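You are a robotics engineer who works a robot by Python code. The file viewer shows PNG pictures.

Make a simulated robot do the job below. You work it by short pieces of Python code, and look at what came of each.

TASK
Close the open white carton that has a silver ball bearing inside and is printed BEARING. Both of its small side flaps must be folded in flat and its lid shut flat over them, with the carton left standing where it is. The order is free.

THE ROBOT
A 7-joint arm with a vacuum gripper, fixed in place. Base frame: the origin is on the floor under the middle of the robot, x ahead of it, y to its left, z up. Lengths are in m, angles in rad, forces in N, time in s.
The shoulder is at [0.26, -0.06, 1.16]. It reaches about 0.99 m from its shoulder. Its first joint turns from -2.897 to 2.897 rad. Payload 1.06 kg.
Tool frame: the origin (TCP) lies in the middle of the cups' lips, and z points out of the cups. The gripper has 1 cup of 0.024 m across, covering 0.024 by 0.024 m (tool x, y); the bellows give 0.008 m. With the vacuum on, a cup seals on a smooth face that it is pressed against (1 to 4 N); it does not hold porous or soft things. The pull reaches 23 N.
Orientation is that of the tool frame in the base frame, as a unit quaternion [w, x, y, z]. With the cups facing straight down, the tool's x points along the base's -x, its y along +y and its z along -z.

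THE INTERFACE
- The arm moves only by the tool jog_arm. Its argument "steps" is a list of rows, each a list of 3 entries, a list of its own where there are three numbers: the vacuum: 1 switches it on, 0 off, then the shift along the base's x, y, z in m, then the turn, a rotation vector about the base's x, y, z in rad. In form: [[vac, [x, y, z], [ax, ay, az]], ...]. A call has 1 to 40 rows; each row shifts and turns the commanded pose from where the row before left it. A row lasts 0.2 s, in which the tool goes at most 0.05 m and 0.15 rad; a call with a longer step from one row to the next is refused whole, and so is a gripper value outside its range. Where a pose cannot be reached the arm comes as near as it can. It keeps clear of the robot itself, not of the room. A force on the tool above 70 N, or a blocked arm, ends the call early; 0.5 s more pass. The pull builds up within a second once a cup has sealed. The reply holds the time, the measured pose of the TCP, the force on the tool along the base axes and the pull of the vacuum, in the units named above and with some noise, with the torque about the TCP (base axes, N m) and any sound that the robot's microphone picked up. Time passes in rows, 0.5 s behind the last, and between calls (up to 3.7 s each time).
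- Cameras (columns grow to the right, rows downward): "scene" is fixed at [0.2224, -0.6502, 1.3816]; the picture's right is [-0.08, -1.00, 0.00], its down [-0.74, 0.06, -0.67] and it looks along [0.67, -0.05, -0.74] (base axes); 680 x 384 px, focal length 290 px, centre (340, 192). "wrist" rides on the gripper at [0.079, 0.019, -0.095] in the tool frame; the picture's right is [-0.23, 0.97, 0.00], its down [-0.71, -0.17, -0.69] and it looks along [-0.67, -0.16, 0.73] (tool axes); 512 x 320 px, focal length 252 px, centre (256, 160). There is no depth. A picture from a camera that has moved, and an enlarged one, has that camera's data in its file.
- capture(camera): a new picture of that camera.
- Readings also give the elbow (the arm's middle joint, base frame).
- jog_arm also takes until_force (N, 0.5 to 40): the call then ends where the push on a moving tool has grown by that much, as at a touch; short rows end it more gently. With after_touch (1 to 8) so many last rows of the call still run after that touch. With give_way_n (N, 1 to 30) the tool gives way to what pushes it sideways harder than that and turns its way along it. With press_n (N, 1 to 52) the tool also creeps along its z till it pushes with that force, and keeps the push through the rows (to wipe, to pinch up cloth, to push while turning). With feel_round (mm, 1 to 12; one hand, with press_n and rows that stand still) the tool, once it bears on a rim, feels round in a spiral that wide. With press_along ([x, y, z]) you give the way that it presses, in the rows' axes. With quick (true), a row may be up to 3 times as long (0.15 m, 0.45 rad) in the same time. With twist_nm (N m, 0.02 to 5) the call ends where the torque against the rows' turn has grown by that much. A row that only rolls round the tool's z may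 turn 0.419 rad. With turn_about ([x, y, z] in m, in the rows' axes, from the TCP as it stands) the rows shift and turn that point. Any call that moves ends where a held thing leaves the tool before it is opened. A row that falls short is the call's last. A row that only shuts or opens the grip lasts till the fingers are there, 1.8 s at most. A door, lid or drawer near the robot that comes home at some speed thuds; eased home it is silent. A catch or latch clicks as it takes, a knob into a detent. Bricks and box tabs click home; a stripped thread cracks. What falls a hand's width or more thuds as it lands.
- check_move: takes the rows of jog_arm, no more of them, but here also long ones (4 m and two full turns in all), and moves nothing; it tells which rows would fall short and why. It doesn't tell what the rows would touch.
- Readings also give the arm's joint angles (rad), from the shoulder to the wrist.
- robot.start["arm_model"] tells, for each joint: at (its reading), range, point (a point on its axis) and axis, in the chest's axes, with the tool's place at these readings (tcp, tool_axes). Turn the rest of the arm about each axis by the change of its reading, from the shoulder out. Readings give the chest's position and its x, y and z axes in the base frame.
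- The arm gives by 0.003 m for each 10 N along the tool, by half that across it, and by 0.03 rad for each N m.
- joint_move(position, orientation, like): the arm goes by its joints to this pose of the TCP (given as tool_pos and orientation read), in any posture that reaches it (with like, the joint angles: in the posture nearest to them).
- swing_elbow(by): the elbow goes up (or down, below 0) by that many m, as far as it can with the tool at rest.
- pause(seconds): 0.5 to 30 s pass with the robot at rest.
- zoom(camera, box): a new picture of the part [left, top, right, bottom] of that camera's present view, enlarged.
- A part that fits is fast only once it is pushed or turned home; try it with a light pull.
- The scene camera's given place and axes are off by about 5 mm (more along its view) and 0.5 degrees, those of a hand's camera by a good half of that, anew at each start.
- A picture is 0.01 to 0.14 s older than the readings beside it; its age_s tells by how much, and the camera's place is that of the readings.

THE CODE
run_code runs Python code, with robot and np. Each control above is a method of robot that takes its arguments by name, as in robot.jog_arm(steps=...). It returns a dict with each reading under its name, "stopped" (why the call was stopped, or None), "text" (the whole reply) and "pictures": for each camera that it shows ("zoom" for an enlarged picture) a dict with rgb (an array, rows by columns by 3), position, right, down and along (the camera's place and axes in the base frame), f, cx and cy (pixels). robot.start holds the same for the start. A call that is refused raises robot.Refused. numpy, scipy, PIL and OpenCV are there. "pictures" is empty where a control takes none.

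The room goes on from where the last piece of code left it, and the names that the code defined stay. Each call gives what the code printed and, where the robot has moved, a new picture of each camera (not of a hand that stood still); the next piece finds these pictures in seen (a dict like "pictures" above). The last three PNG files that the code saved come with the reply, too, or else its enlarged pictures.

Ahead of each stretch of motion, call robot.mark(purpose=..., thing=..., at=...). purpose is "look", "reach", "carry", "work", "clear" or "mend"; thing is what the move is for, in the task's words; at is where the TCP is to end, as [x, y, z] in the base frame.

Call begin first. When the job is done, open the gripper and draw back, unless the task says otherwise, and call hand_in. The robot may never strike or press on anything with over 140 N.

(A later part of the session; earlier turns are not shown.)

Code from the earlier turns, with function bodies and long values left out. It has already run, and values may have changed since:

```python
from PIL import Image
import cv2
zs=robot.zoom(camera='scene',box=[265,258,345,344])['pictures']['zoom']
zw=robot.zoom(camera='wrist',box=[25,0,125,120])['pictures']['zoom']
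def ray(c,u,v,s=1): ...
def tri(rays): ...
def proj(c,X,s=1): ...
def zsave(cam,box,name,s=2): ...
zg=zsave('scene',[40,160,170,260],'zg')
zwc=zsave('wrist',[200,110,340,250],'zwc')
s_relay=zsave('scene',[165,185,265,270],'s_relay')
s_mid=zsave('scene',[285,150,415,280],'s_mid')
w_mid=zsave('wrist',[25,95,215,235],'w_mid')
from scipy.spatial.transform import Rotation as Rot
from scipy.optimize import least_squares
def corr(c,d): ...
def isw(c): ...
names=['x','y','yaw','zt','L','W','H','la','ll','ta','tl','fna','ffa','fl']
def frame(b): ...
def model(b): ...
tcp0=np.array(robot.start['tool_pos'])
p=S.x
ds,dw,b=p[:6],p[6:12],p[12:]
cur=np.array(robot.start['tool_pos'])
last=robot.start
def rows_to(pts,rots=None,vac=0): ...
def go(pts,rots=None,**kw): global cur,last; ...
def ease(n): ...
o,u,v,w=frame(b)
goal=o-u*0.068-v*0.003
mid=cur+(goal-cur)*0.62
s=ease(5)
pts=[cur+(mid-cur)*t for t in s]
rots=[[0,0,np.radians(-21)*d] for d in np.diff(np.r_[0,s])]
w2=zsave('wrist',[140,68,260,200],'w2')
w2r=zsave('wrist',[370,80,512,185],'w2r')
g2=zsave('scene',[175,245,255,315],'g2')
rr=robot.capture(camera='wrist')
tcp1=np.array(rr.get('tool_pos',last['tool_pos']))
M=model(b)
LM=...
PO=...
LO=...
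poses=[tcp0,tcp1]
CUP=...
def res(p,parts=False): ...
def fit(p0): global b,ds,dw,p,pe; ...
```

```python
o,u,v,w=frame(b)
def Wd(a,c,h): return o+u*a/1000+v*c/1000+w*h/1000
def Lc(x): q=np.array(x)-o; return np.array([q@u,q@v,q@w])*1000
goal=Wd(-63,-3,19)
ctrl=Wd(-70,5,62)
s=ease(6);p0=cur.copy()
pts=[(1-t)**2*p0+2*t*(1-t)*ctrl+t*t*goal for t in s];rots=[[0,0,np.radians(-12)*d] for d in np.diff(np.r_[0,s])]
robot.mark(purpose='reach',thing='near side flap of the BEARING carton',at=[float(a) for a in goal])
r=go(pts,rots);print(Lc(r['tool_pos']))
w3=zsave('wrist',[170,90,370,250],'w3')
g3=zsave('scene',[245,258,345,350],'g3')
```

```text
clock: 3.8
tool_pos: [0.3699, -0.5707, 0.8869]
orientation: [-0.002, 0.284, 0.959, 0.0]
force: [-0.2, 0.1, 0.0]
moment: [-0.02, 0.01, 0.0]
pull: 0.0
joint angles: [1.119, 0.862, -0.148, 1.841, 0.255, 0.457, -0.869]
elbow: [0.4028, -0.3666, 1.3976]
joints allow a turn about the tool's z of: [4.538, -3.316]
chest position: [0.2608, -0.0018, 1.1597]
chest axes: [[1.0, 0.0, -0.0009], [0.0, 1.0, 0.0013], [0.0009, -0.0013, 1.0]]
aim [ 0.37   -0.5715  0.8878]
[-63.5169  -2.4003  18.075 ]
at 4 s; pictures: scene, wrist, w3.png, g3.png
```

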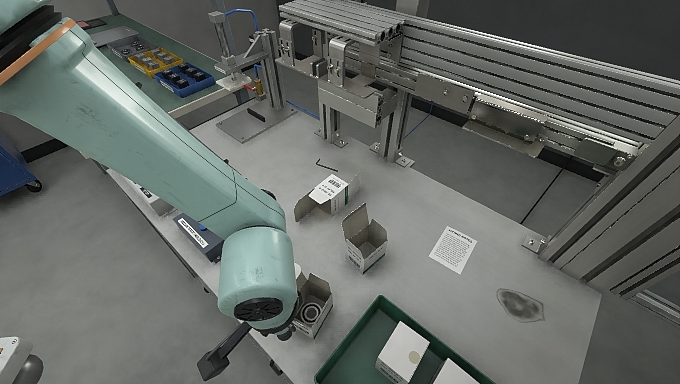

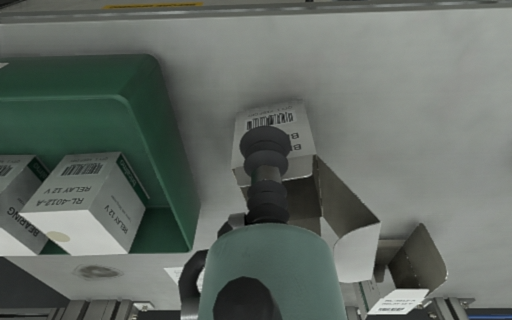

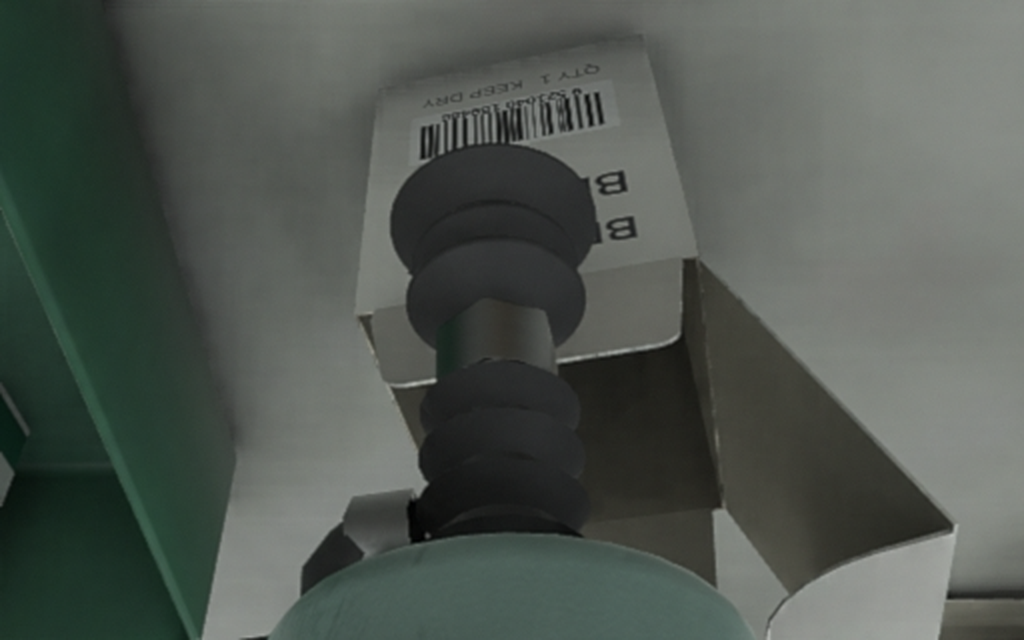

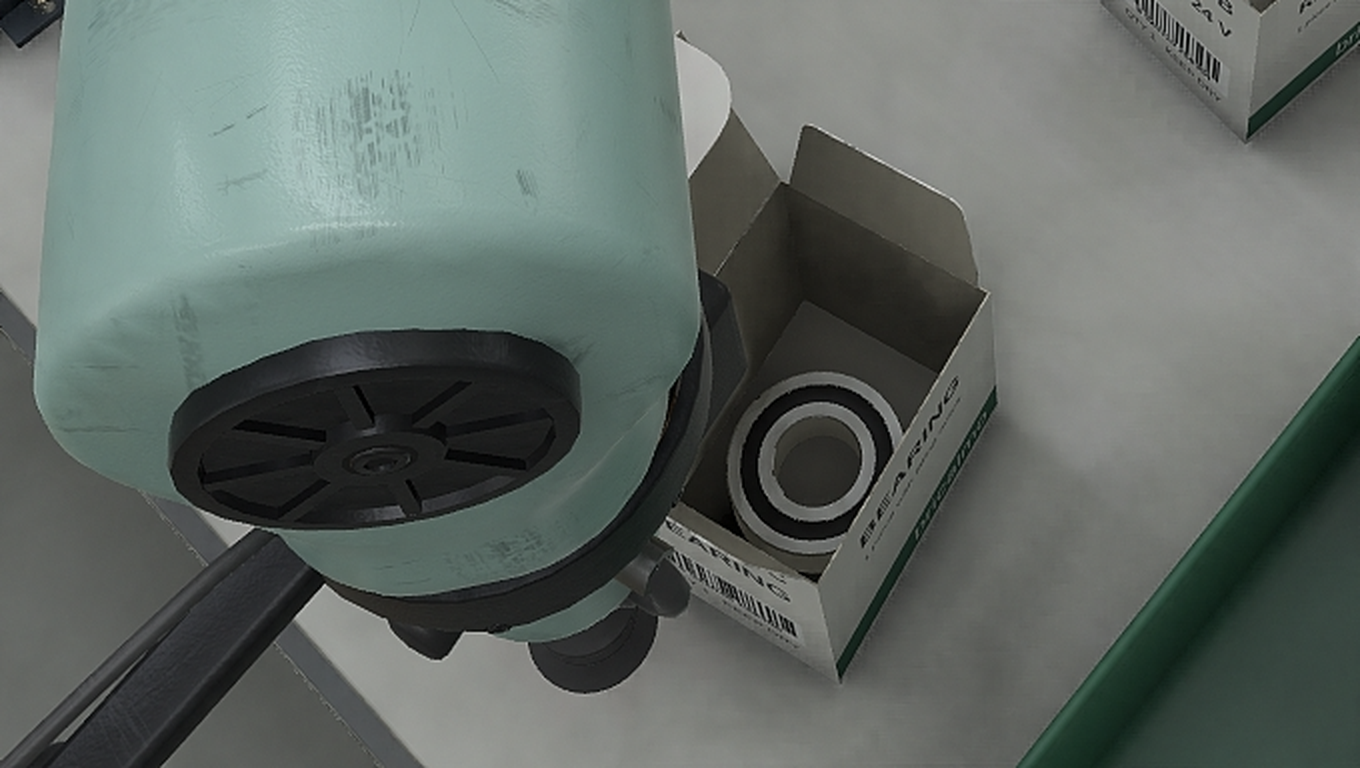

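```python
poses.append(np.array(last['tool_pos']));w3['k']=2;g3['k']=2
PO+=[(w3,'D',(355,316)),(w3,'A',(699,256)),(w3,'A0',(642,34)),(w3,'D0',(378,88)),(w3,'Ln',(957,525)),(w3,'B',(723,507))]
LO+=[(w3,'NA','ND',(410,385)),(w3,'NA','ND',(650,347))]
CUP+=[(w3,q) for q in [(390,222),(596,225),(497,144)]]+[(g3,q) for q in [(657,622),(529,650),(585,693),(635,670),(548,682)]]
fit(np.r_[p,np.zeros(6)])
o,u,v,w=frame(b);o=o-pe[2,:3];print(o,Lc(last['tool_pos']))
```

```text
[-0.0017  0.0046  0.0015  0.0028 -0.0074 -0.0011] [-0.0042 -0.0004  0.0048 -0.0078 -0.0013 -0.0004]
[[-0.0003 -0.0019 -0.0009  0.0009  0.0009 -0.0015]
 [-0.0001 -0.0002  0.0003 -0.001  -0.0003  0.0005]
 [ 0.0005  0.0022  0.0007 -0.001  -0.0009  0.0009]]
x 0.4245 0.0009
y -0.6057 0.0011
yaw -33.1 0.0045
zt 0.8668 0.001
L 0.0684 0.0004
W 0.054 0.0003
H 0.0652 0.0006
la 112.2 0.0053
ll 0.0536 0.0004
ta 104.1 0.0235
tl 0.0221 0.0003
fna 110.3 0.0079
ffa 100.9 0.0205
fl 0.026 0.0005
[-0.1 -0.5 -0.1 -0.4 -0.3 -1.3 -0.3 -0.9  0.1 -1.2 -0.1 -1.   0.   0.1
  0.2  0.8  0.2  0.6 -0.1  0.3  0.   0.4 -0.3 -0.4  0.5  0.2  0.6 -0.7
 -0.   1.5 -0.5  0.  -0.2  0.5 -0.6 -0.8 -0.6 -0.1 -0.6  1.  -0.  -1.9
 -0.1 -0.3 -0.1 -0.2  0.1  0.2  0.1  0.2 -0.  -0.  -0.  -0.   0.1  0.4
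  0.1  0.4  0.1  0.6  0.2  0.6  0.   0.1  0.   0.1  0.   0.3  0.1  0.2
 -0.  -0.5 -0.2 -0.5  0.   0.3  0.1  0.3 -0.   0.1  0.   0.1  0.   0.
  0.   0.   0.2  0.1  0.3  0.1  0.4  0.3  0.6  0.2  0.2  0.3  0.4  0.2
  0.2  0.1  0.3  0.1]
[-0.5 -0.8 -0.2  0.   0.9  0.2  0.2  0.3  0.5 -1.  -0.4  0.9 -0.2  0.9
  0.4 -0.8  0.3 -0.2  0.5 -0.   0.4 -0.3 -0.6 -1.9 -0.3  0.3  0.2 -0.4
 -0.5 -0.2 -0.3  0.4  0.6  0.2  0.1  0.8 -0.3 -0.3 -0.2  0.1  0.1 -0.3
 -0.5  0.2 -0.4  0.   0.3  0.5  0.5 -0.3  0.8  0.5]
[-0.2  0.1 -0.4  0.3  0.  -0.1 -0.1 -0.1 -0.2  0.5 -1.1  0.5  0.1  0.1
  0.2  0.2  0.1  0.2 -0.1 -0.1]
[ 0.4  0.4 -0.4 -0.2 -0.4  1.   1.4  1.1  0.6 -0.1 -0.2  2.   0.4  0.
  1.   2.5  1.2  1.9  0.2  1.4  0.4  1.1  1.2  0.6  0.2  0.8 -1.5  0.7
  0.5 -0.1  0.2  0.5]
[-0.3  0.9  0.2  0.3 -0.8 -0.1 -1.4 -0.1  1.2 -1.6 -0.3 -0.1 -0.3 -1.9
 -0.9  0.4  0.5 -0.7 -0.1 -0.2  0.3 -0.5 -0.1  0.2  0.5  2.2  0.7 -0.5
 -0.4  0.5]
[ 0.4241 -0.6079  0.8661] [-65.7228   1.6436  20.7664]
at 4 s; pictures: none, as the robot has not moved
```

```python
print(Lc(cur))
def arcN(ang,r): a=np.radians(ang); return Wd(-34+r*np.cos(a)-12-0.4*np.sin(a),-2,r*np.sin(a)+0.8)
pts=[Wd(-60,-0.5,20.8),arcN(110,21),arcN(98,20.7),arcN(86,20.3),arcN(74,20),arcN(62,20),arcN(50,20)]
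robot.mark(purpose='work',thing='near side flap of the BEARING carton',at=[float(a) for a in Wd(-16,-2,0)])
r=go(pts);print(Lc(r['tool_pos']))
def overlay(cam,box,name,bb=None):
    c=robot.zoom(camera=cam,box=box)['pictures']['zoom']
    im=cv2.resize(c['rgb'],None,fx=2,fy=2,interpolation=cv2.INTER_CUBIC).copy()
    cc=corr(c,dw if isw(c) else ds)
    if isw(c):
        R=Rot.from_rotvec(pe[2,3:]).as_matrix();t=np.array(last['tool_pos'])
        cc['position']=t+pe[2,:3]+R@(cc['position']-t)
        for a in('right','down','along'):cc[a]=R@cc[a]
    M=model(b if bb is None else bb)
    for k in ('A','B','C','D','A0','C0','D0','Ln','Lf'):
        q=proj(cc,M[k],2);cv2.circle(im,(int(round(q[0])),int(round(q[1]))),3,(255,0,0),1)
    Image.fromarray(im).save(name+'.png');return cc
w4=overlay('wrist',[170,60,390,230],'w4');g4=overlay('scene',[245,258,345,350],'g4')
```

```text
[-65.2057   1.044   21.6914]
clock: 5.7
tool_pos: [0.3944, -0.5919, 0.8828]
orientation: [-0.002, 0.284, 0.959, 0.0]
force: [0.0, 1.0, -0.8]
moment: [0.01, 0.02, 0.01]
pull: 0.1
joint angles: [1.094, 0.906, -0.15, 1.749, 0.243, 0.506, -0.822]
elbow: [0.4162, -0.3752, 1.3824]
joints allow a turn about the tool's z of: [4.538, -3.316]
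chest position: [0.2608, -0.0018, 1.1597]
chest axes: [[1.0, 0.0, -0.0009], [0.0, 1.0, 0.0013], [0.0009, -0.0013, 1.0]]
aim [ 0.395  -0.5914  0.8823]
[-33.6237  -2.7544  16.6664]
at 6 s; pictures: scene, wrist, w4.png, g4.png
```

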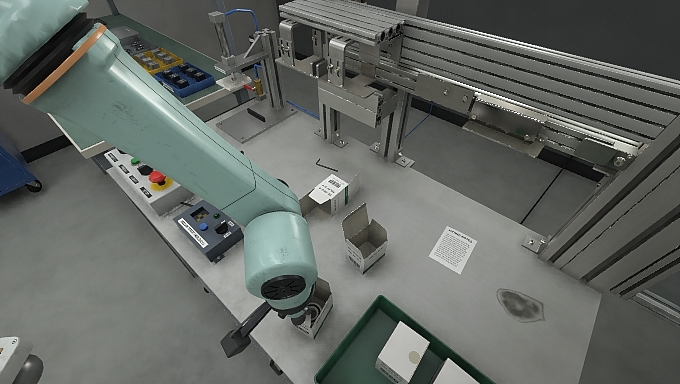

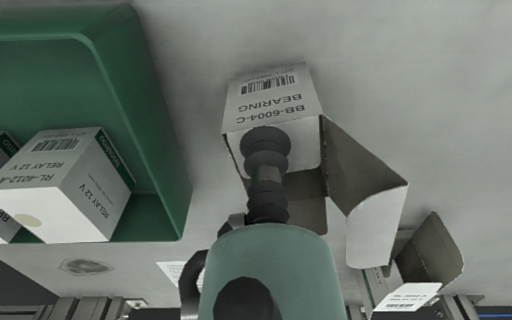

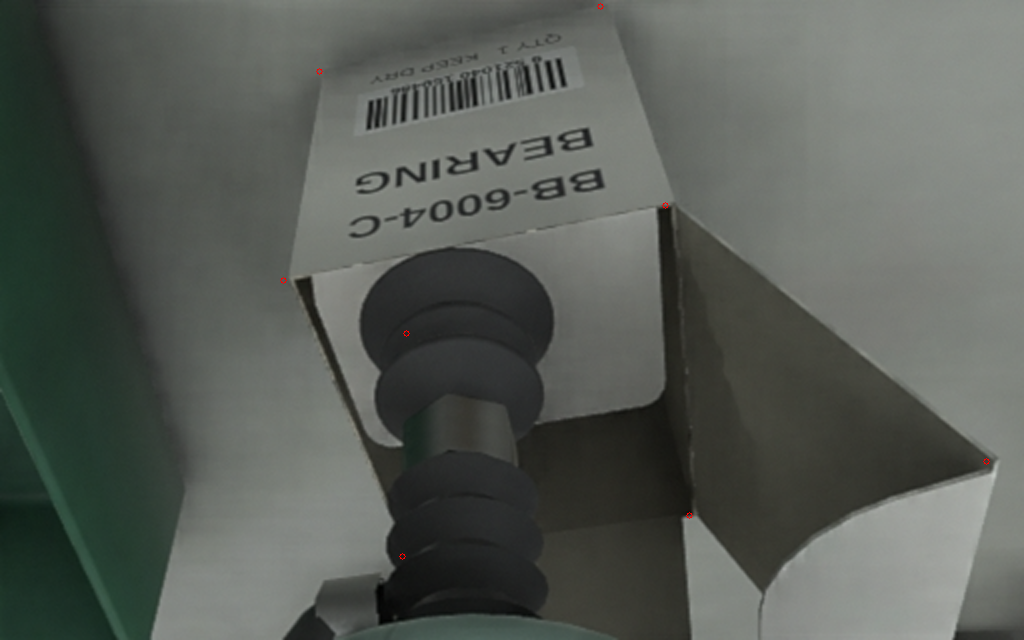

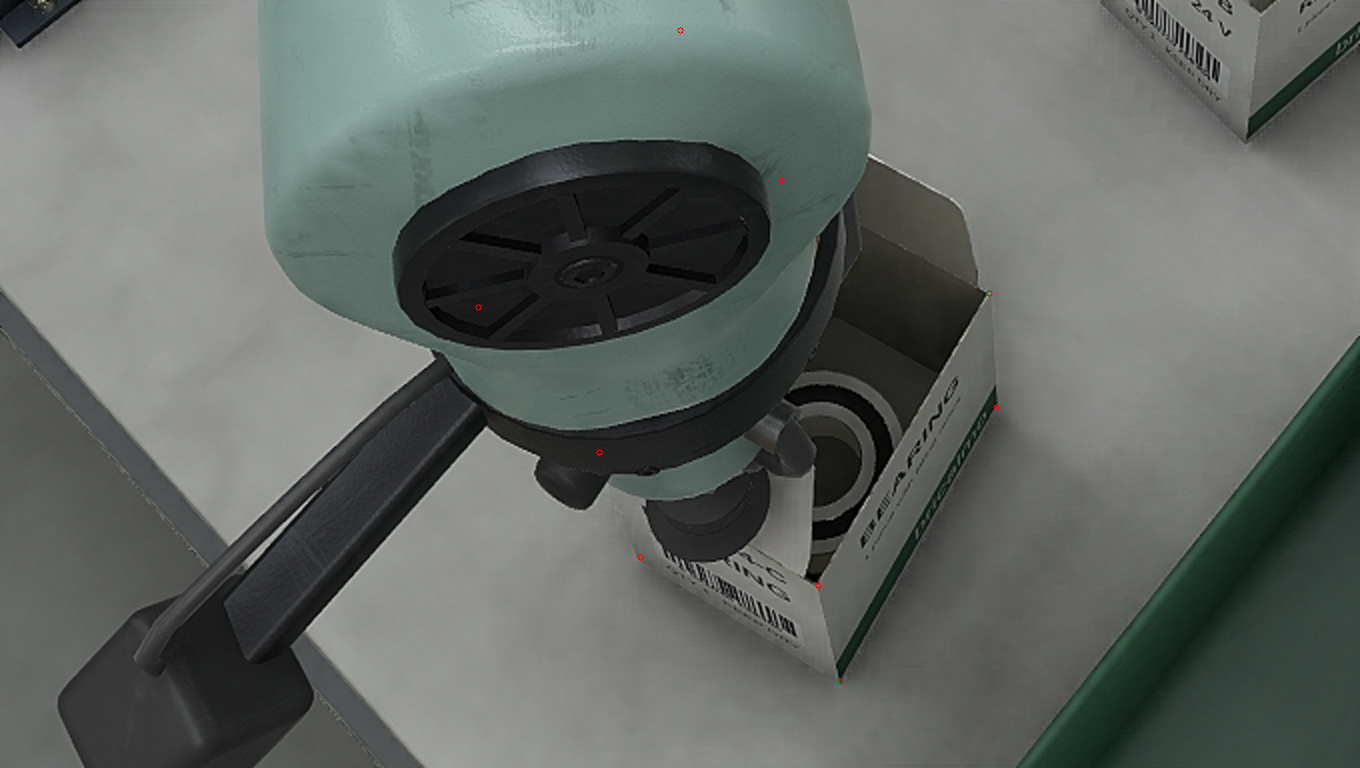

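```python
pts=[Wd(-29,-1.5,12.5),Wd(-24,-1,8.5),Wd(-19,-1,5),Wd(-16,-1,2),Wd(-15,-1,-0.3),Wd(-15,-1,-1.8)]
r=go(pts,until_force=4);print(Lc(r['tool_pos']))
w5=overlay('wrist',[170,60,390,230],'w5');g5=overlay('scene',[245,258,345,350],'g5')
```

```text
clock: 7.3
tool_pos: [0.4112, -0.6013, 0.8652]
orientation: [-0.001, 0.284, 0.959, 0.0]
force: [0.5, -0.2, -0.4]
moment: [0.0, -0.03, -0.01]
pull: 0.0
joint angles: [1.077, 0.956, -0.143, 1.693, 0.241, 0.51, -0.794]
elbow: [0.4254, -0.3781, 1.3678]
joints allow a turn about the tool's z of: [4.363, -3.316]
chest position: [0.2608, -0.0019, 1.1597]
chest axes: [[1.0, 0.0, -0.0009], [0.0, 1.0, 0.0014], [0.0009, -0.0014, 1.0]]
heard: thud
aim [ 0.411  -0.6006  0.8643]
[-14.416   -1.4651  -0.9336]
at 7 s; pictures: scene, wrist, w5.png, g5.png
```

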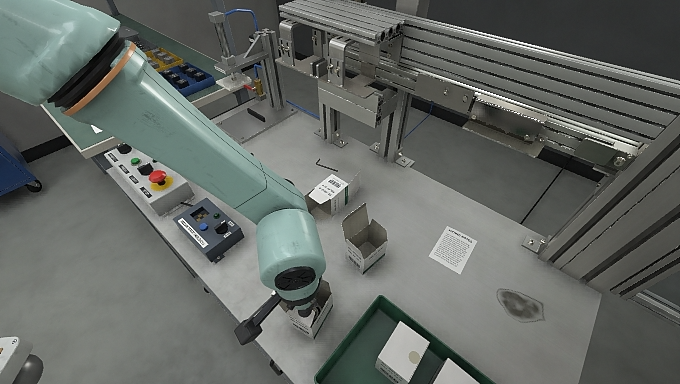

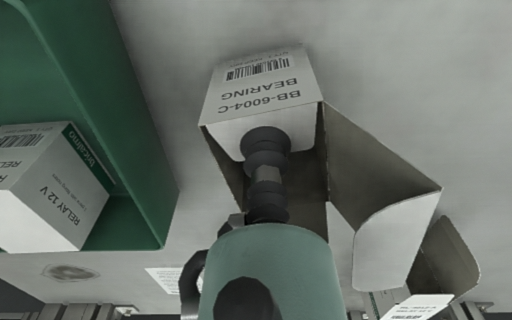

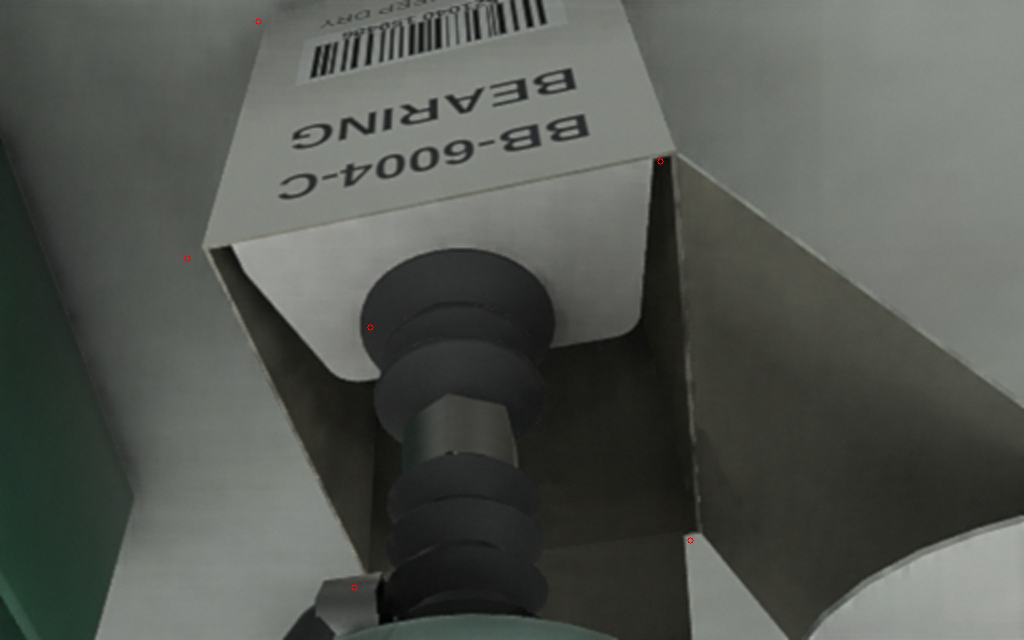

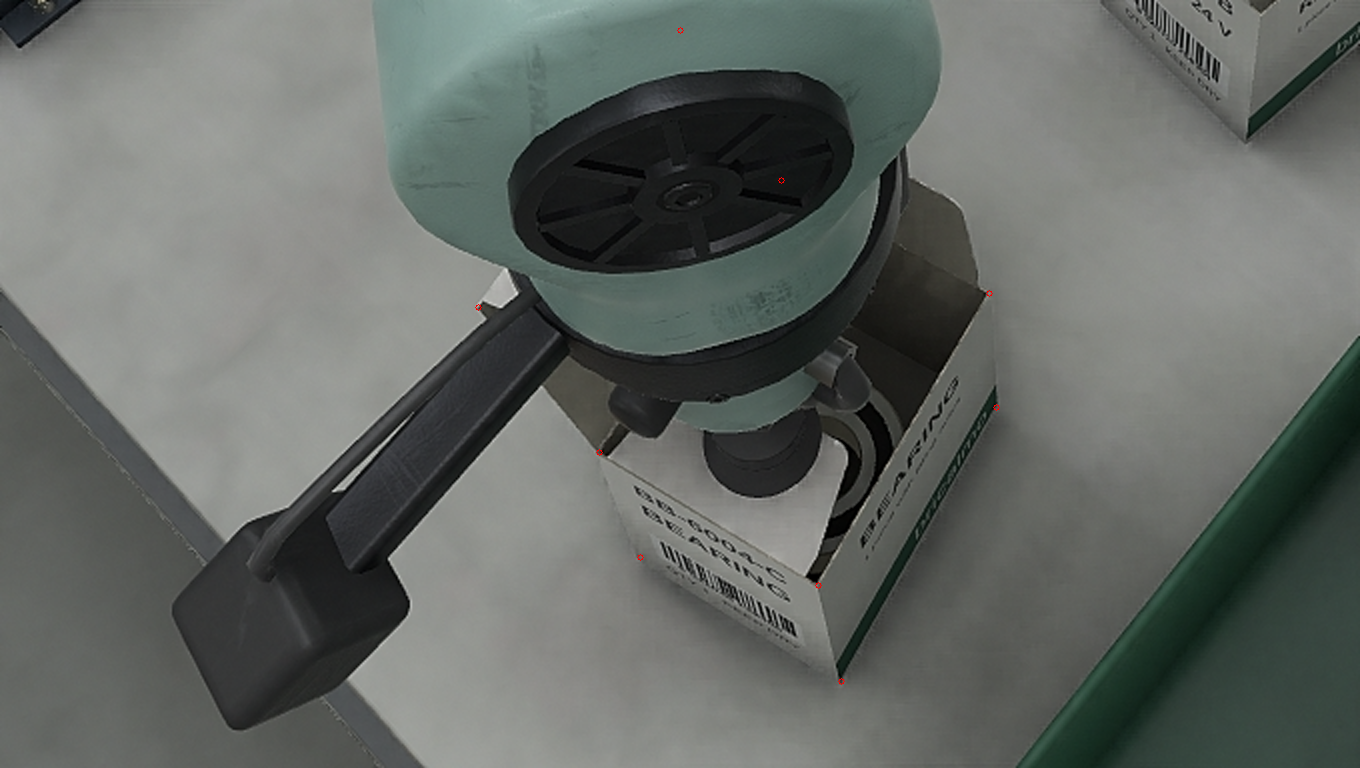

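```python
def local_fit(cc,pts,lines,free):
    idx=[names.index(n) for n in free]
    def f(x):
        bb=b.copy();bb[idx]=x[3:];M=model(bb);r=[]
        for k,q in pts:r+=list(proj(cc,M[k]+x[:3],2)-q)
        for k1,k2,q in lines:
            a=proj(cc,M[k1]+x[:3],2);e=proj(cc,M[k2]+x[:3],2)-a;e/=np.linalg.norm(e);r.append(e[0]*(q[1]-a[1])-e[1]*(q[0]-a[0]))
        return np.r_[r,x[:3]/0.002]
    S=least_squares(f,np.r_[0,0,0,[np.radians(free[n]) for n in free]],x_scale=0.01)
    print('shift uvw mm',np.array([S.x[:3]@u,S.x[:3]@v,S.x[2]])*1000,dict(zip(free,np.degrees(S.x[3:]).round(1))),np.round(S.fun,1));return S.x
x=local_fit(w5,[('A',(676,151)),('D',(202,247)),('B',(701,532))],[('NA','ND',(360,381)),('NA','ND',(600,338))],{'fna':0})
print(proj(g5,np.array(last['tool_pos'])+pe[2,:3],2),proj(g5,np.array(last['tool_pos'])+pe[2,:3]-x[:3],2))
```

```text
shift uvw mm [-0.3531  1.8459 -0.9431] {'fna': np.float64(-2.9)} [ 0.  -0.6  0.3  0.3 -0.5  0.5 -0.5  0.5  0.4  0.9 -0.5]
[766.8107 436.1122] [774.7418 437.2712]
at 7 s; pictures: none, as the robot has not moved
```

```python
pts=[Wd(-14,-1,6),Wd(-7,-1,19),Wd(8,-1,30),Wd(27,-1,35),Wd(45,-1,35),Wd(56,-1,31),Wd(59,-1,25),Wd(58,-1,21)]
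robot.mark(purpose='reach',thing='far side flap of the BEARING carton',at=[float(a) for a in pts[-1]])
r=go(pts);print(Lc(r['tool_pos']))
w6=overlay('wrist',[150,0,410,180],'w6');g6=overlay('scene',[245,258,345,350],'g6')
```

```text
clock: 9.1
tool_pos: [0.4709, -0.6416, 0.8887]
orientation: [-0.002, 0.284, 0.959, 0.0]
force: [0.5, -0.3, -0.1]
moment: [-0.01, 0.02, 0.0]
pull: 0.0
joint angles: [1.016, 0.997, -0.15, 1.492, 0.202, 0.668, -0.681]
elbow: [0.4492, -0.3775, 1.3511]
joints allow a turn about the tool's z of: [4.189, -3.316]
chest position: [0.2608, -0.0019, 1.1597]
chest axes: [[1.0, 0.0, -0.001], [0.0, 1.0, 0.0014], [0.001, -0.0014, 1.0]]
aim [ 0.4721 -0.6404  0.8871]
[57.6031 -2.6628 22.5664]
at 9 s; pictures: scene, wrist, w6.png, g6.png
```

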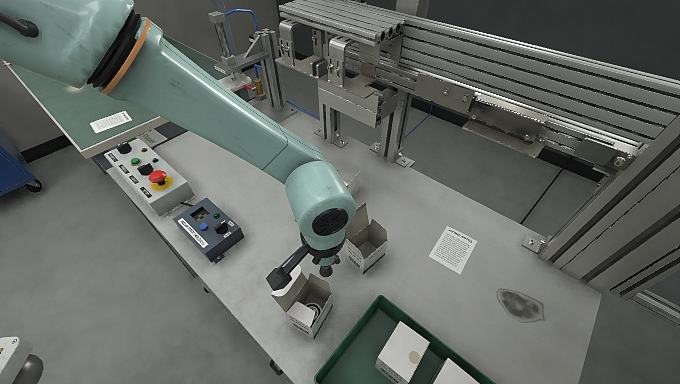

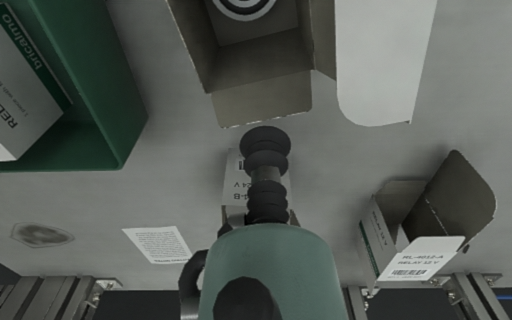

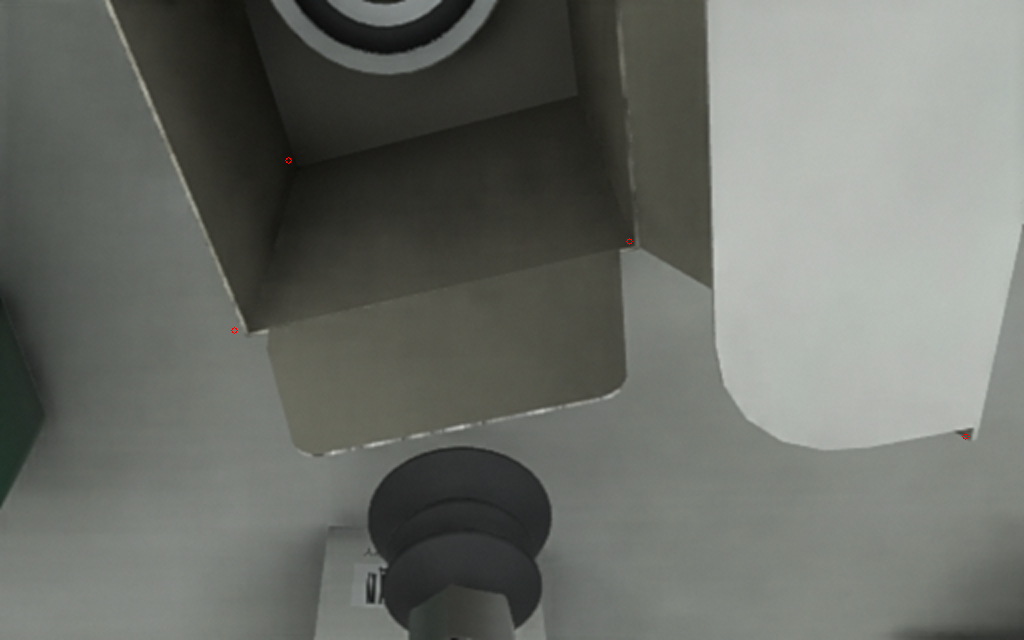

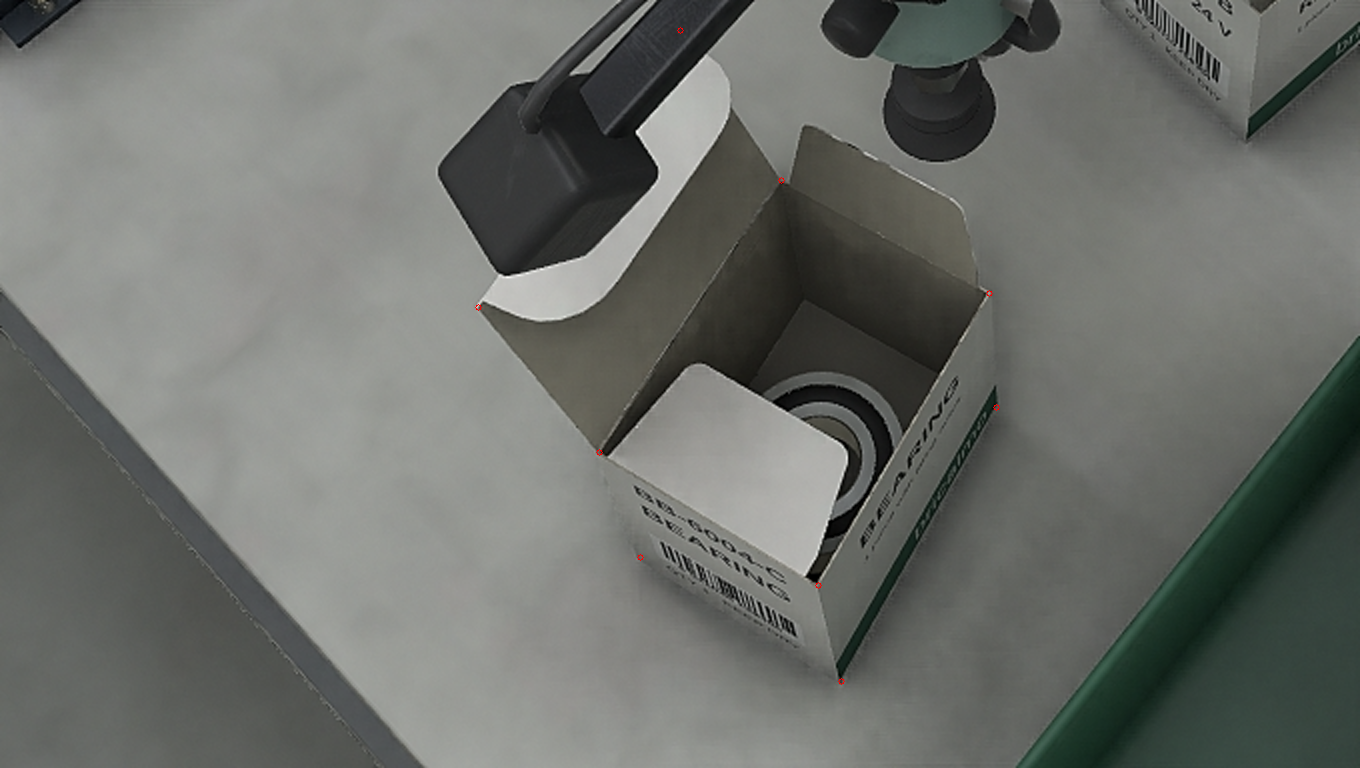

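```python
x=local_fit(w6,[('C',(246,335)),('B',(639,247)),('Lf',(975,440))],[('FB','FC',(330,454)),('FB','FC',(600,400)),('Tn','Tf',(708,20)),('Tn','Tf',(714,320))],{'ffa':100,'ta':104})
x=local_fit(g6,[('A',(599,452)),('D',(818,586)),('C',(989,293))],[('NA','ND',(712,366)),('NA','ND',(835,438))],{'fna':0})
def arcF(ang,r): a=np.radians(ang); return Wd(34.3-r*np.cos(a)+12+0.4*np.sin(a),0.5,r*np.sin(a)-0.5)
pts=[arcF(104,21.3),arcF(92,21),arcF(79,20.5),arcF(66,20),arcF(52,20),Wd(29,0.5,11.8),Wd(24,0.5,8.2),Wd(19,0.5,5.2),Wd(15,0.5,3.2),Wd(12.5,0.5,1.8),Wd(11.5,0.5,0.9),Wd(11,0.5,0.2),Wd(11,0.5,-0.3)]
robot.mark(purpose='work',thing='far side flap of the BEARING carton',at=[float(a) for a in pts[-1]])
r=go(pts,until_force=4);print(Lc(r['tool_pos']))
w7=overlay('wrist',[150,20,410,220],'w7');g7=overlay('scene',[245,258,345,350],'g7')
```

```text
shift uvw mm [ 1.2268  1.2243 -0.5733] {'ffa': np.float64(100.6), 'ta': np.float64(106.3)} [ 0.6 -0.7 -0.6 -1.   0.   1.1 -0.1  0.1 -0.3  0.4  0.8  0.2 -0.3]
shift uvw mm [-0.1069 -0.0567  0.0738] {'fna': np.float64(1.6)} [-0.3  0.4 -0.1 -0.7  0.4  0.4 -0.2  0.2 -0.1  0.   0. ]
clock: 12.3
tool_pos: [0.4338, -0.6139, 0.8663]
orientation: [-0.001, 0.284, 0.959, 0.0]
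force: [-0.5, -1.0, 0.0]
moment: [-0.01, -0.04, 0.0]
pull: 0.1
joint angles: [1.052, 0.979, -0.141, 1.627, 0.223, 0.552, -0.747]
elbow: [0.435, -0.3792, 1.3567]
joints allow a turn about the tool's z of: [4.363, -3.316]
chest position: [0.2608, -0.0019, 1.1597]
chest axes: [[1.0, 0.0, -0.001], [0.0, 1.0, 0.0014], [0.001, -0.0014, 1.0]]
aim [ 0.4336 -0.6135  0.8658]
[11.3983  0.3073  0.1664]
at 12 s; pictures: scene, wrist, w7.png, g7.png
```

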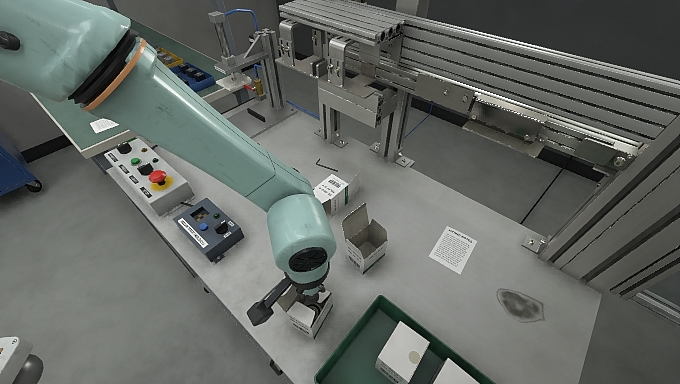

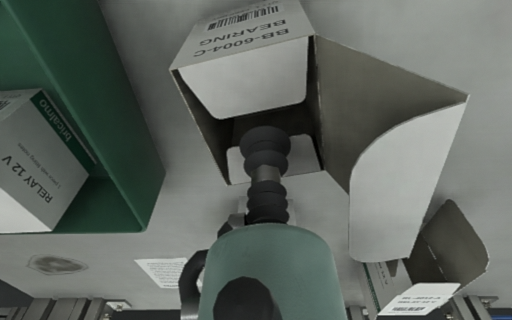

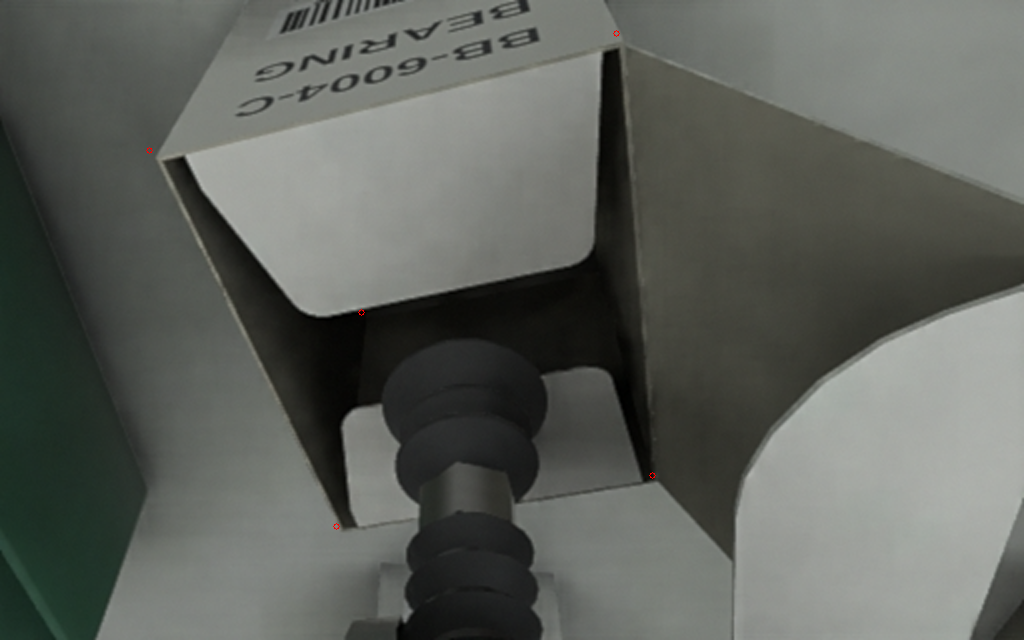

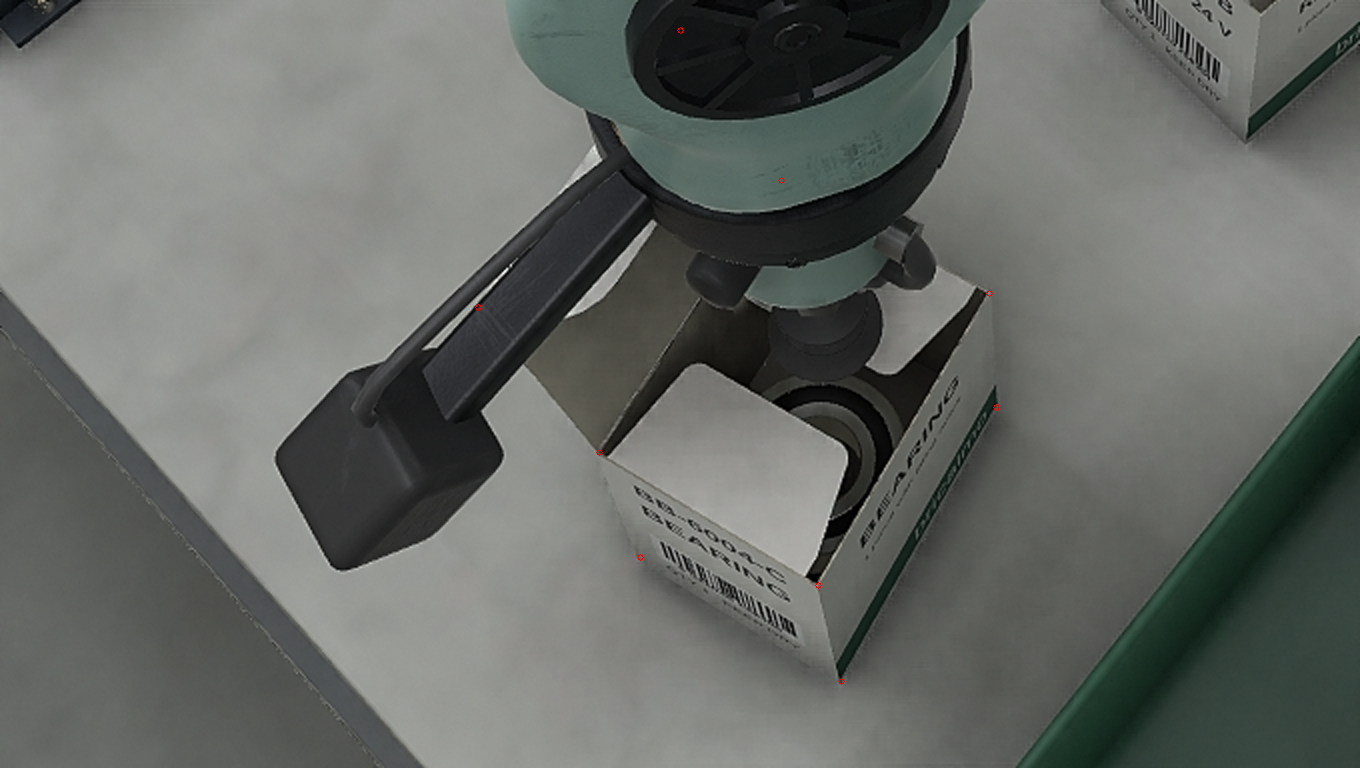

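```python
x=local_fit(w7,[('A',(623,42)),('D',(156,159)),('B',(658,481)),('C',(341,531))],[('NA','ND',(335,316)),('NA','ND',(570,266)),('FB','FC',(370,406)),('FB','FC',(575,368)),('Tn','Tf',(735,530)),('Tn','Tf',(733,630))],{'fna':0,'ffa':0,'ta':105})
```

```text
shift uvw mm [0.901  0.615  0.5767] {'fna': np.float64(-1.4), 'ffa': np.float64(-0.5), 'ta': np.float64(106.7)} [ 0.9  0.3  0.2 -0.4 -1.  -0.3 -0.7  0.4 -0.8  0.8  0.  -0.   0.1 -0.1
  0.5  0.   0.3]
at 12 s; pictures: none, as the robot has not moved
```

```python
pts=[Wd(10,0.5,9),Wd(7,1.5,30),Wd(3,5,52),Wd(1,18,64),Wd(1,40,66),Wd(1,59,62),Wd(1,68,53),Wd(1,67,44)]
robot.mark(purpose='reach',thing='lid of the BEARING carton',at=[float(a) for a in pts[-1]])
r=go(pts);print(Lc(r['tool_pos']))
w8=overlay('wrist',[90,0,350,200],'w8');g8=overlay('scene',[245,258,345,350],'g8')
```

```text
clock: 15.0
tool_pos: [0.4596, -0.5512, 0.911]
orientation: [-0.001, 0.284, 0.959, 0.0]
force: [-0.2, -0.3, -0.2]
moment: [0.0, 0.01, 0.02]
pull: 0.1
joint angles: [0.937, 0.829, -0.164, 1.822, 0.248, 0.511, -0.689]
elbow: [0.4501, -0.3274, 1.4116]
joints allow a turn about the tool's z of: [4.363, -3.491]
chest position: [0.2608, -0.0017, 1.1597]
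chest axes: [[1.0, 0.0, -0.001], [0.0, 1.0, 0.0012], [0.001, -0.0012, 1.0]]
aim [ 0.4615 -0.5523  0.9101]
[-1.1922 66.9287 44.8664]
at 15 s; pictures: scene, wrist, w8.png, g8.png
```

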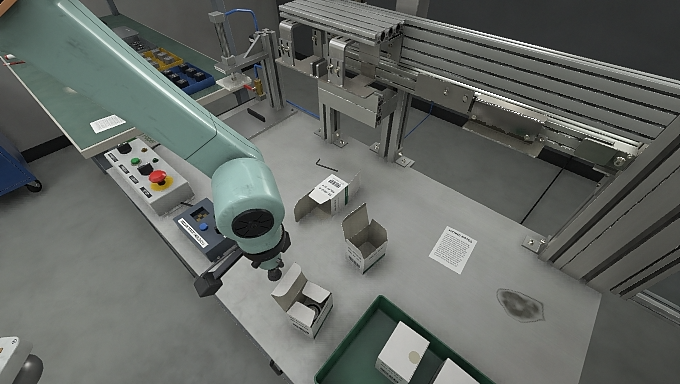

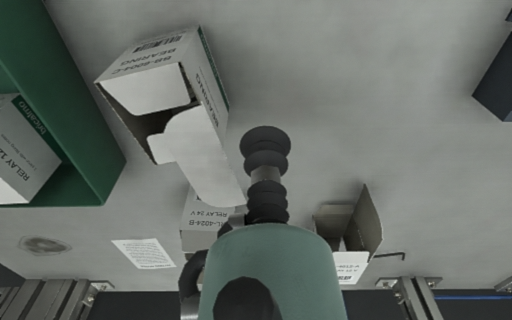

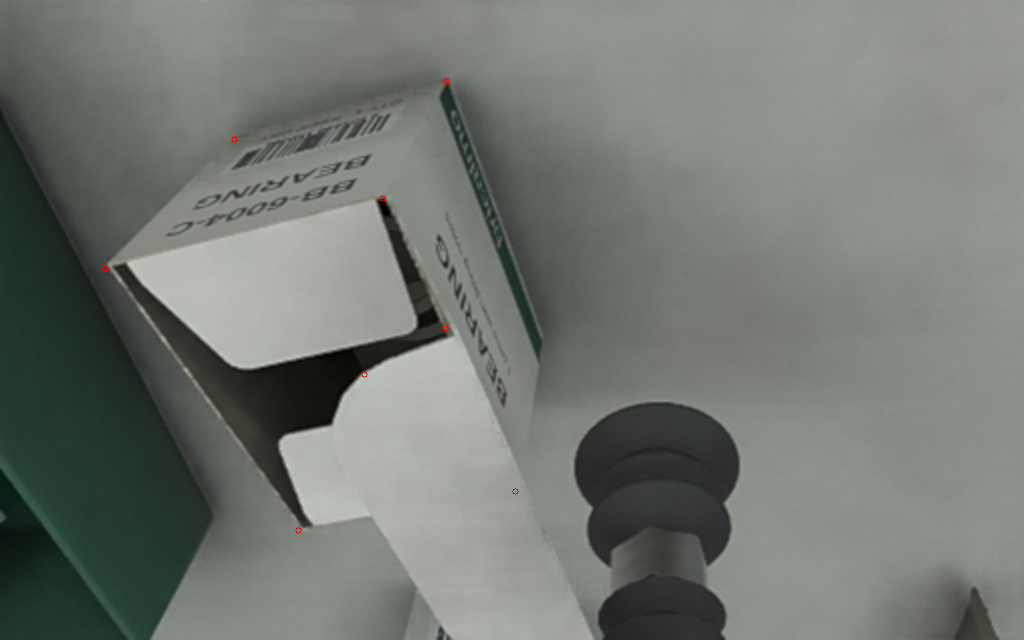

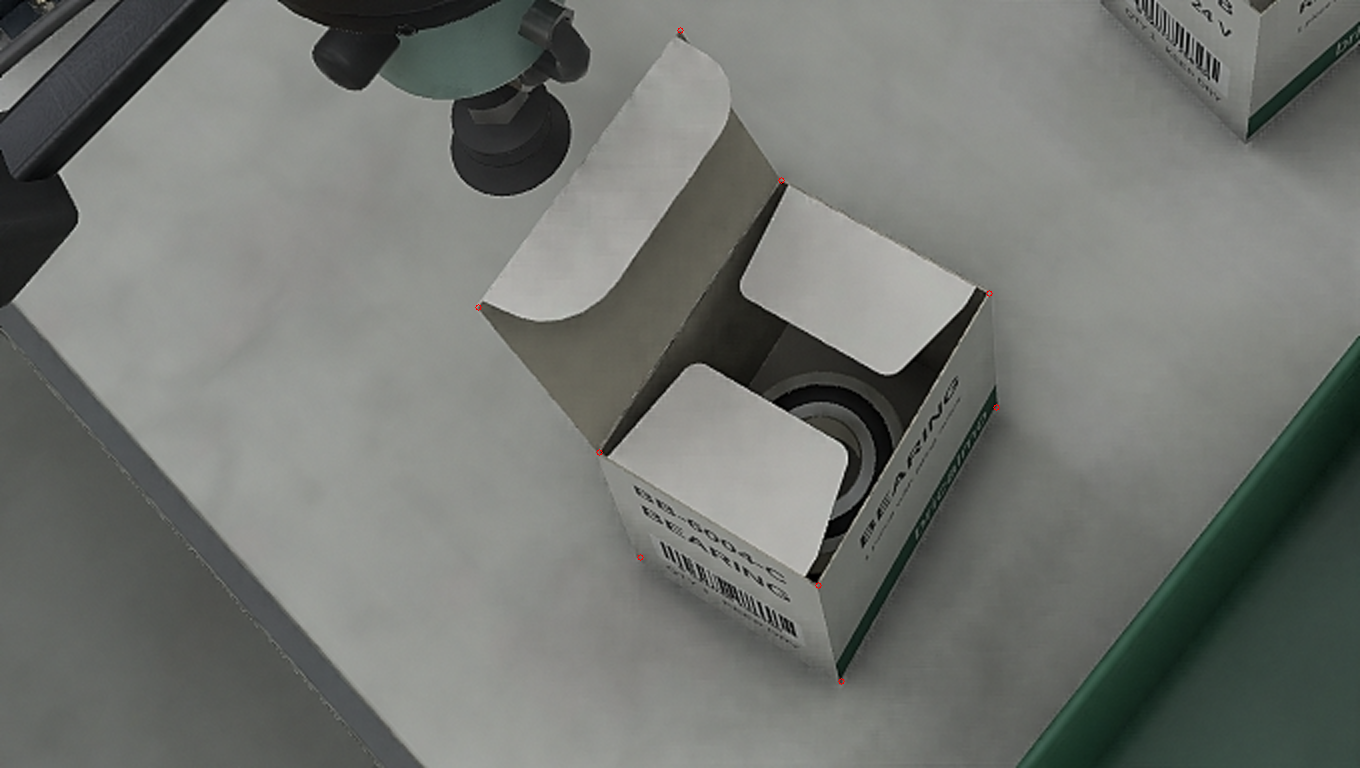

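```python
def arcL(ang,r=47): a=np.radians(ang); return Wd(1,27.6-r*np.cos(a)+12+0.4*np.sin(a),r*np.sin(a)+0.3)
pts=[arcL(116,48),arcL(108,47.3),arcL(99),arcL(90),arcL(81)]
robot.mark(purpose='work',thing='lid of the BEARING carton',at=[float(a) for a in arcL(0)])
r=go(pts);print(Lc(r['tool_pos']))
w9=overlay('wrist',[110,10,370,210],'w9');g9=overlay('scene',[245,258,345,350],'g9')
```

```text
clock: 16.5
tool_pos: [0.4415, -0.5826, 0.9137]
orientation: [-0.002, 0.284, 0.959, 0.001]
force: [0.3, 0.0, -0.2]
moment: [0.0, 0.01, 0.03]
pull: 0.1
joint angles: [1.0, 0.85, -0.159, 1.751, 0.225, 0.56, -0.721]
elbow: [0.4381, -0.3462, 1.4021]
joints allow a turn about the tool's z of: [4.363, -3.316]
chest position: [0.2608, -0.0017, 1.1597]
chest axes: [[1.0, 0.0001, -0.001], [-0.0001, 1.0, 0.0013], [0.001, -0.0013, 1.0]]
aim [ 0.4427 -0.5811  0.9129]
[ 0.7727 30.7388 47.5664]
at 16 s; pictures: scene, wrist, w9.png, g9.png
```

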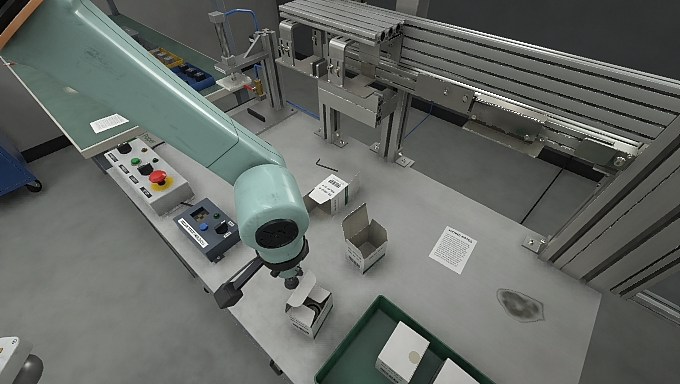

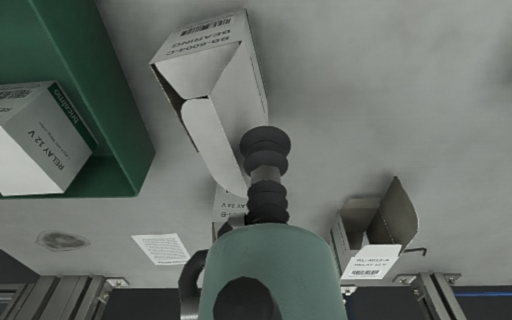

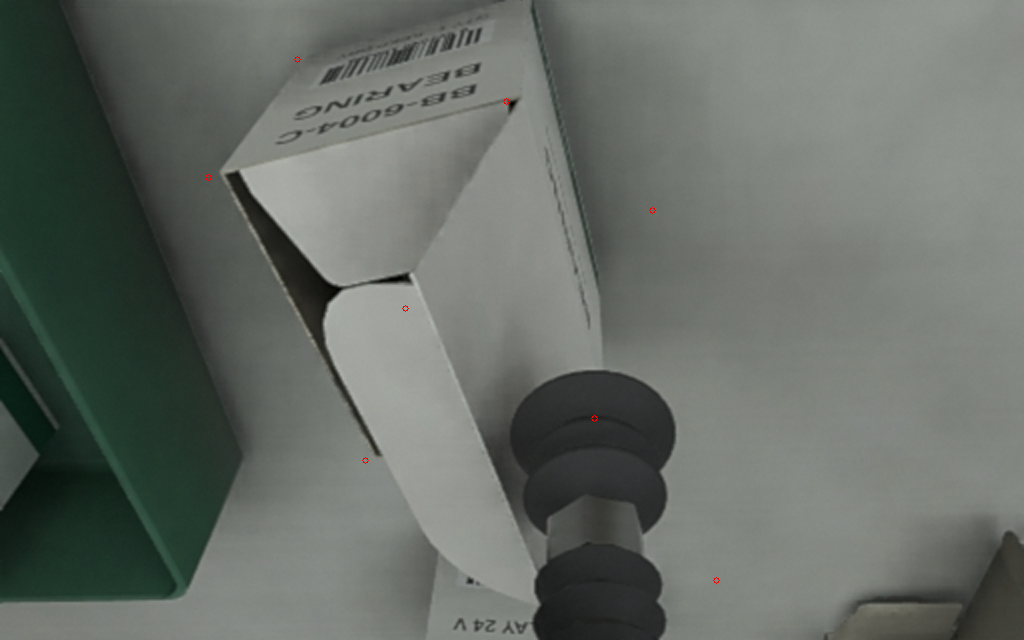

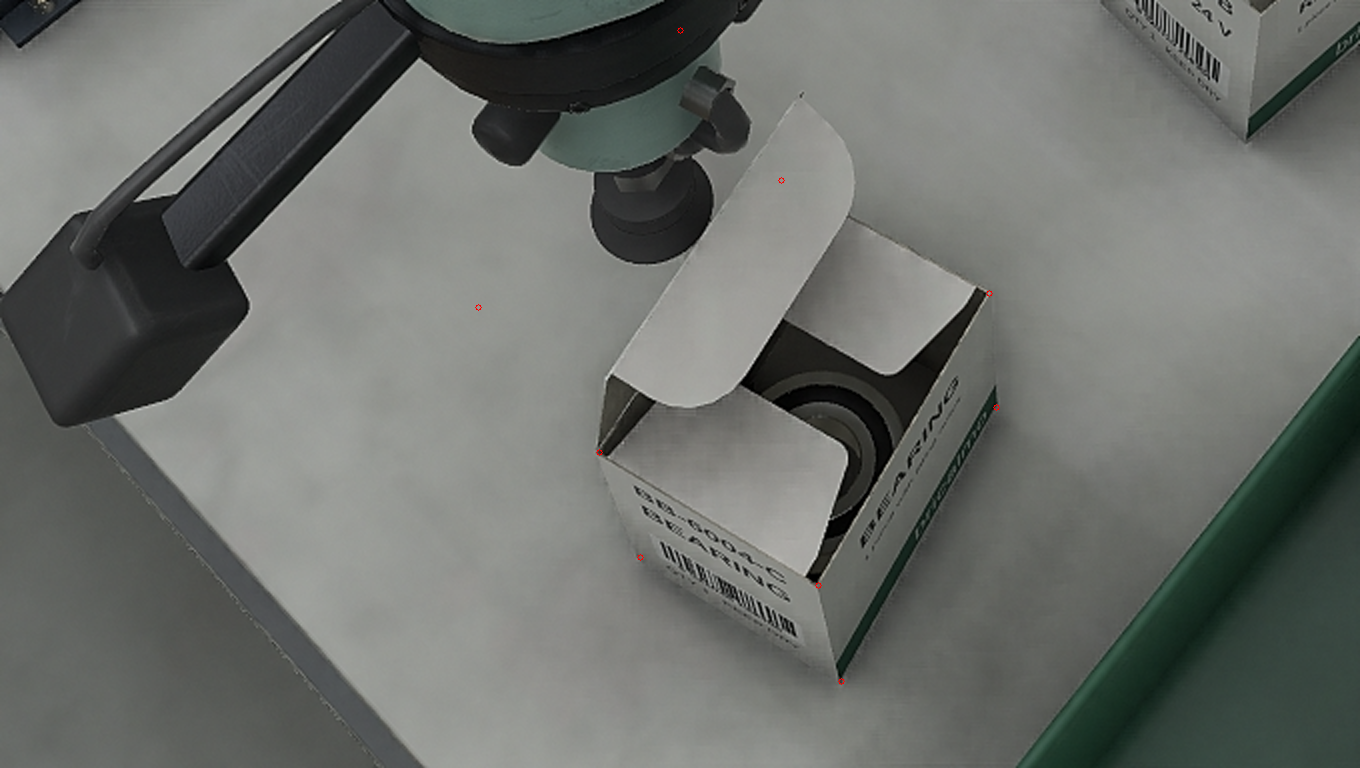

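```python
def arcL(ang,r=47): a=np.radians(ang); return Wd(1,29-r*np.cos(a)+12+0.4*np.sin(a),r*np.sin(a)+0.0)
pts=[arcL(a) for a in (72,62,52,43,35,29)]
r=go(pts);print(Lc(r['tool_pos']))
w10=overlay('wrist',[130,30,390,230],'w10');g10=overlay('scene',[270,270,345,345],'g10')
```

```text
clock: 18.2
tool_pos: [0.4259, -0.6091, 0.8894]
orientation: [0.0, 0.284, 0.959, -0.001]
force: [0.9, -0.8, 0.7]
moment: [0.02, -0.01, -0.02]
pull: 0.1
joint angles: [1.061, 0.923, -0.143, 1.667, 0.211, 0.567, -0.749]
elbow: [0.429, -0.3716, 1.3783]
joints allow a turn about the tool's z of: [4.363, -3.316]
chest position: [0.2608, -0.0018, 1.1597]
chest axes: [[1.0, 0.0, -0.001], [0.0, 1.0, 0.0013], [0.001, -0.0013, 1.0]]
aim [ 0.425  -0.6084  0.8889]
[ 2.1589  0.0192 23.2664]
at 18 s; pictures: scene, wrist, w10.png, g10.png
```

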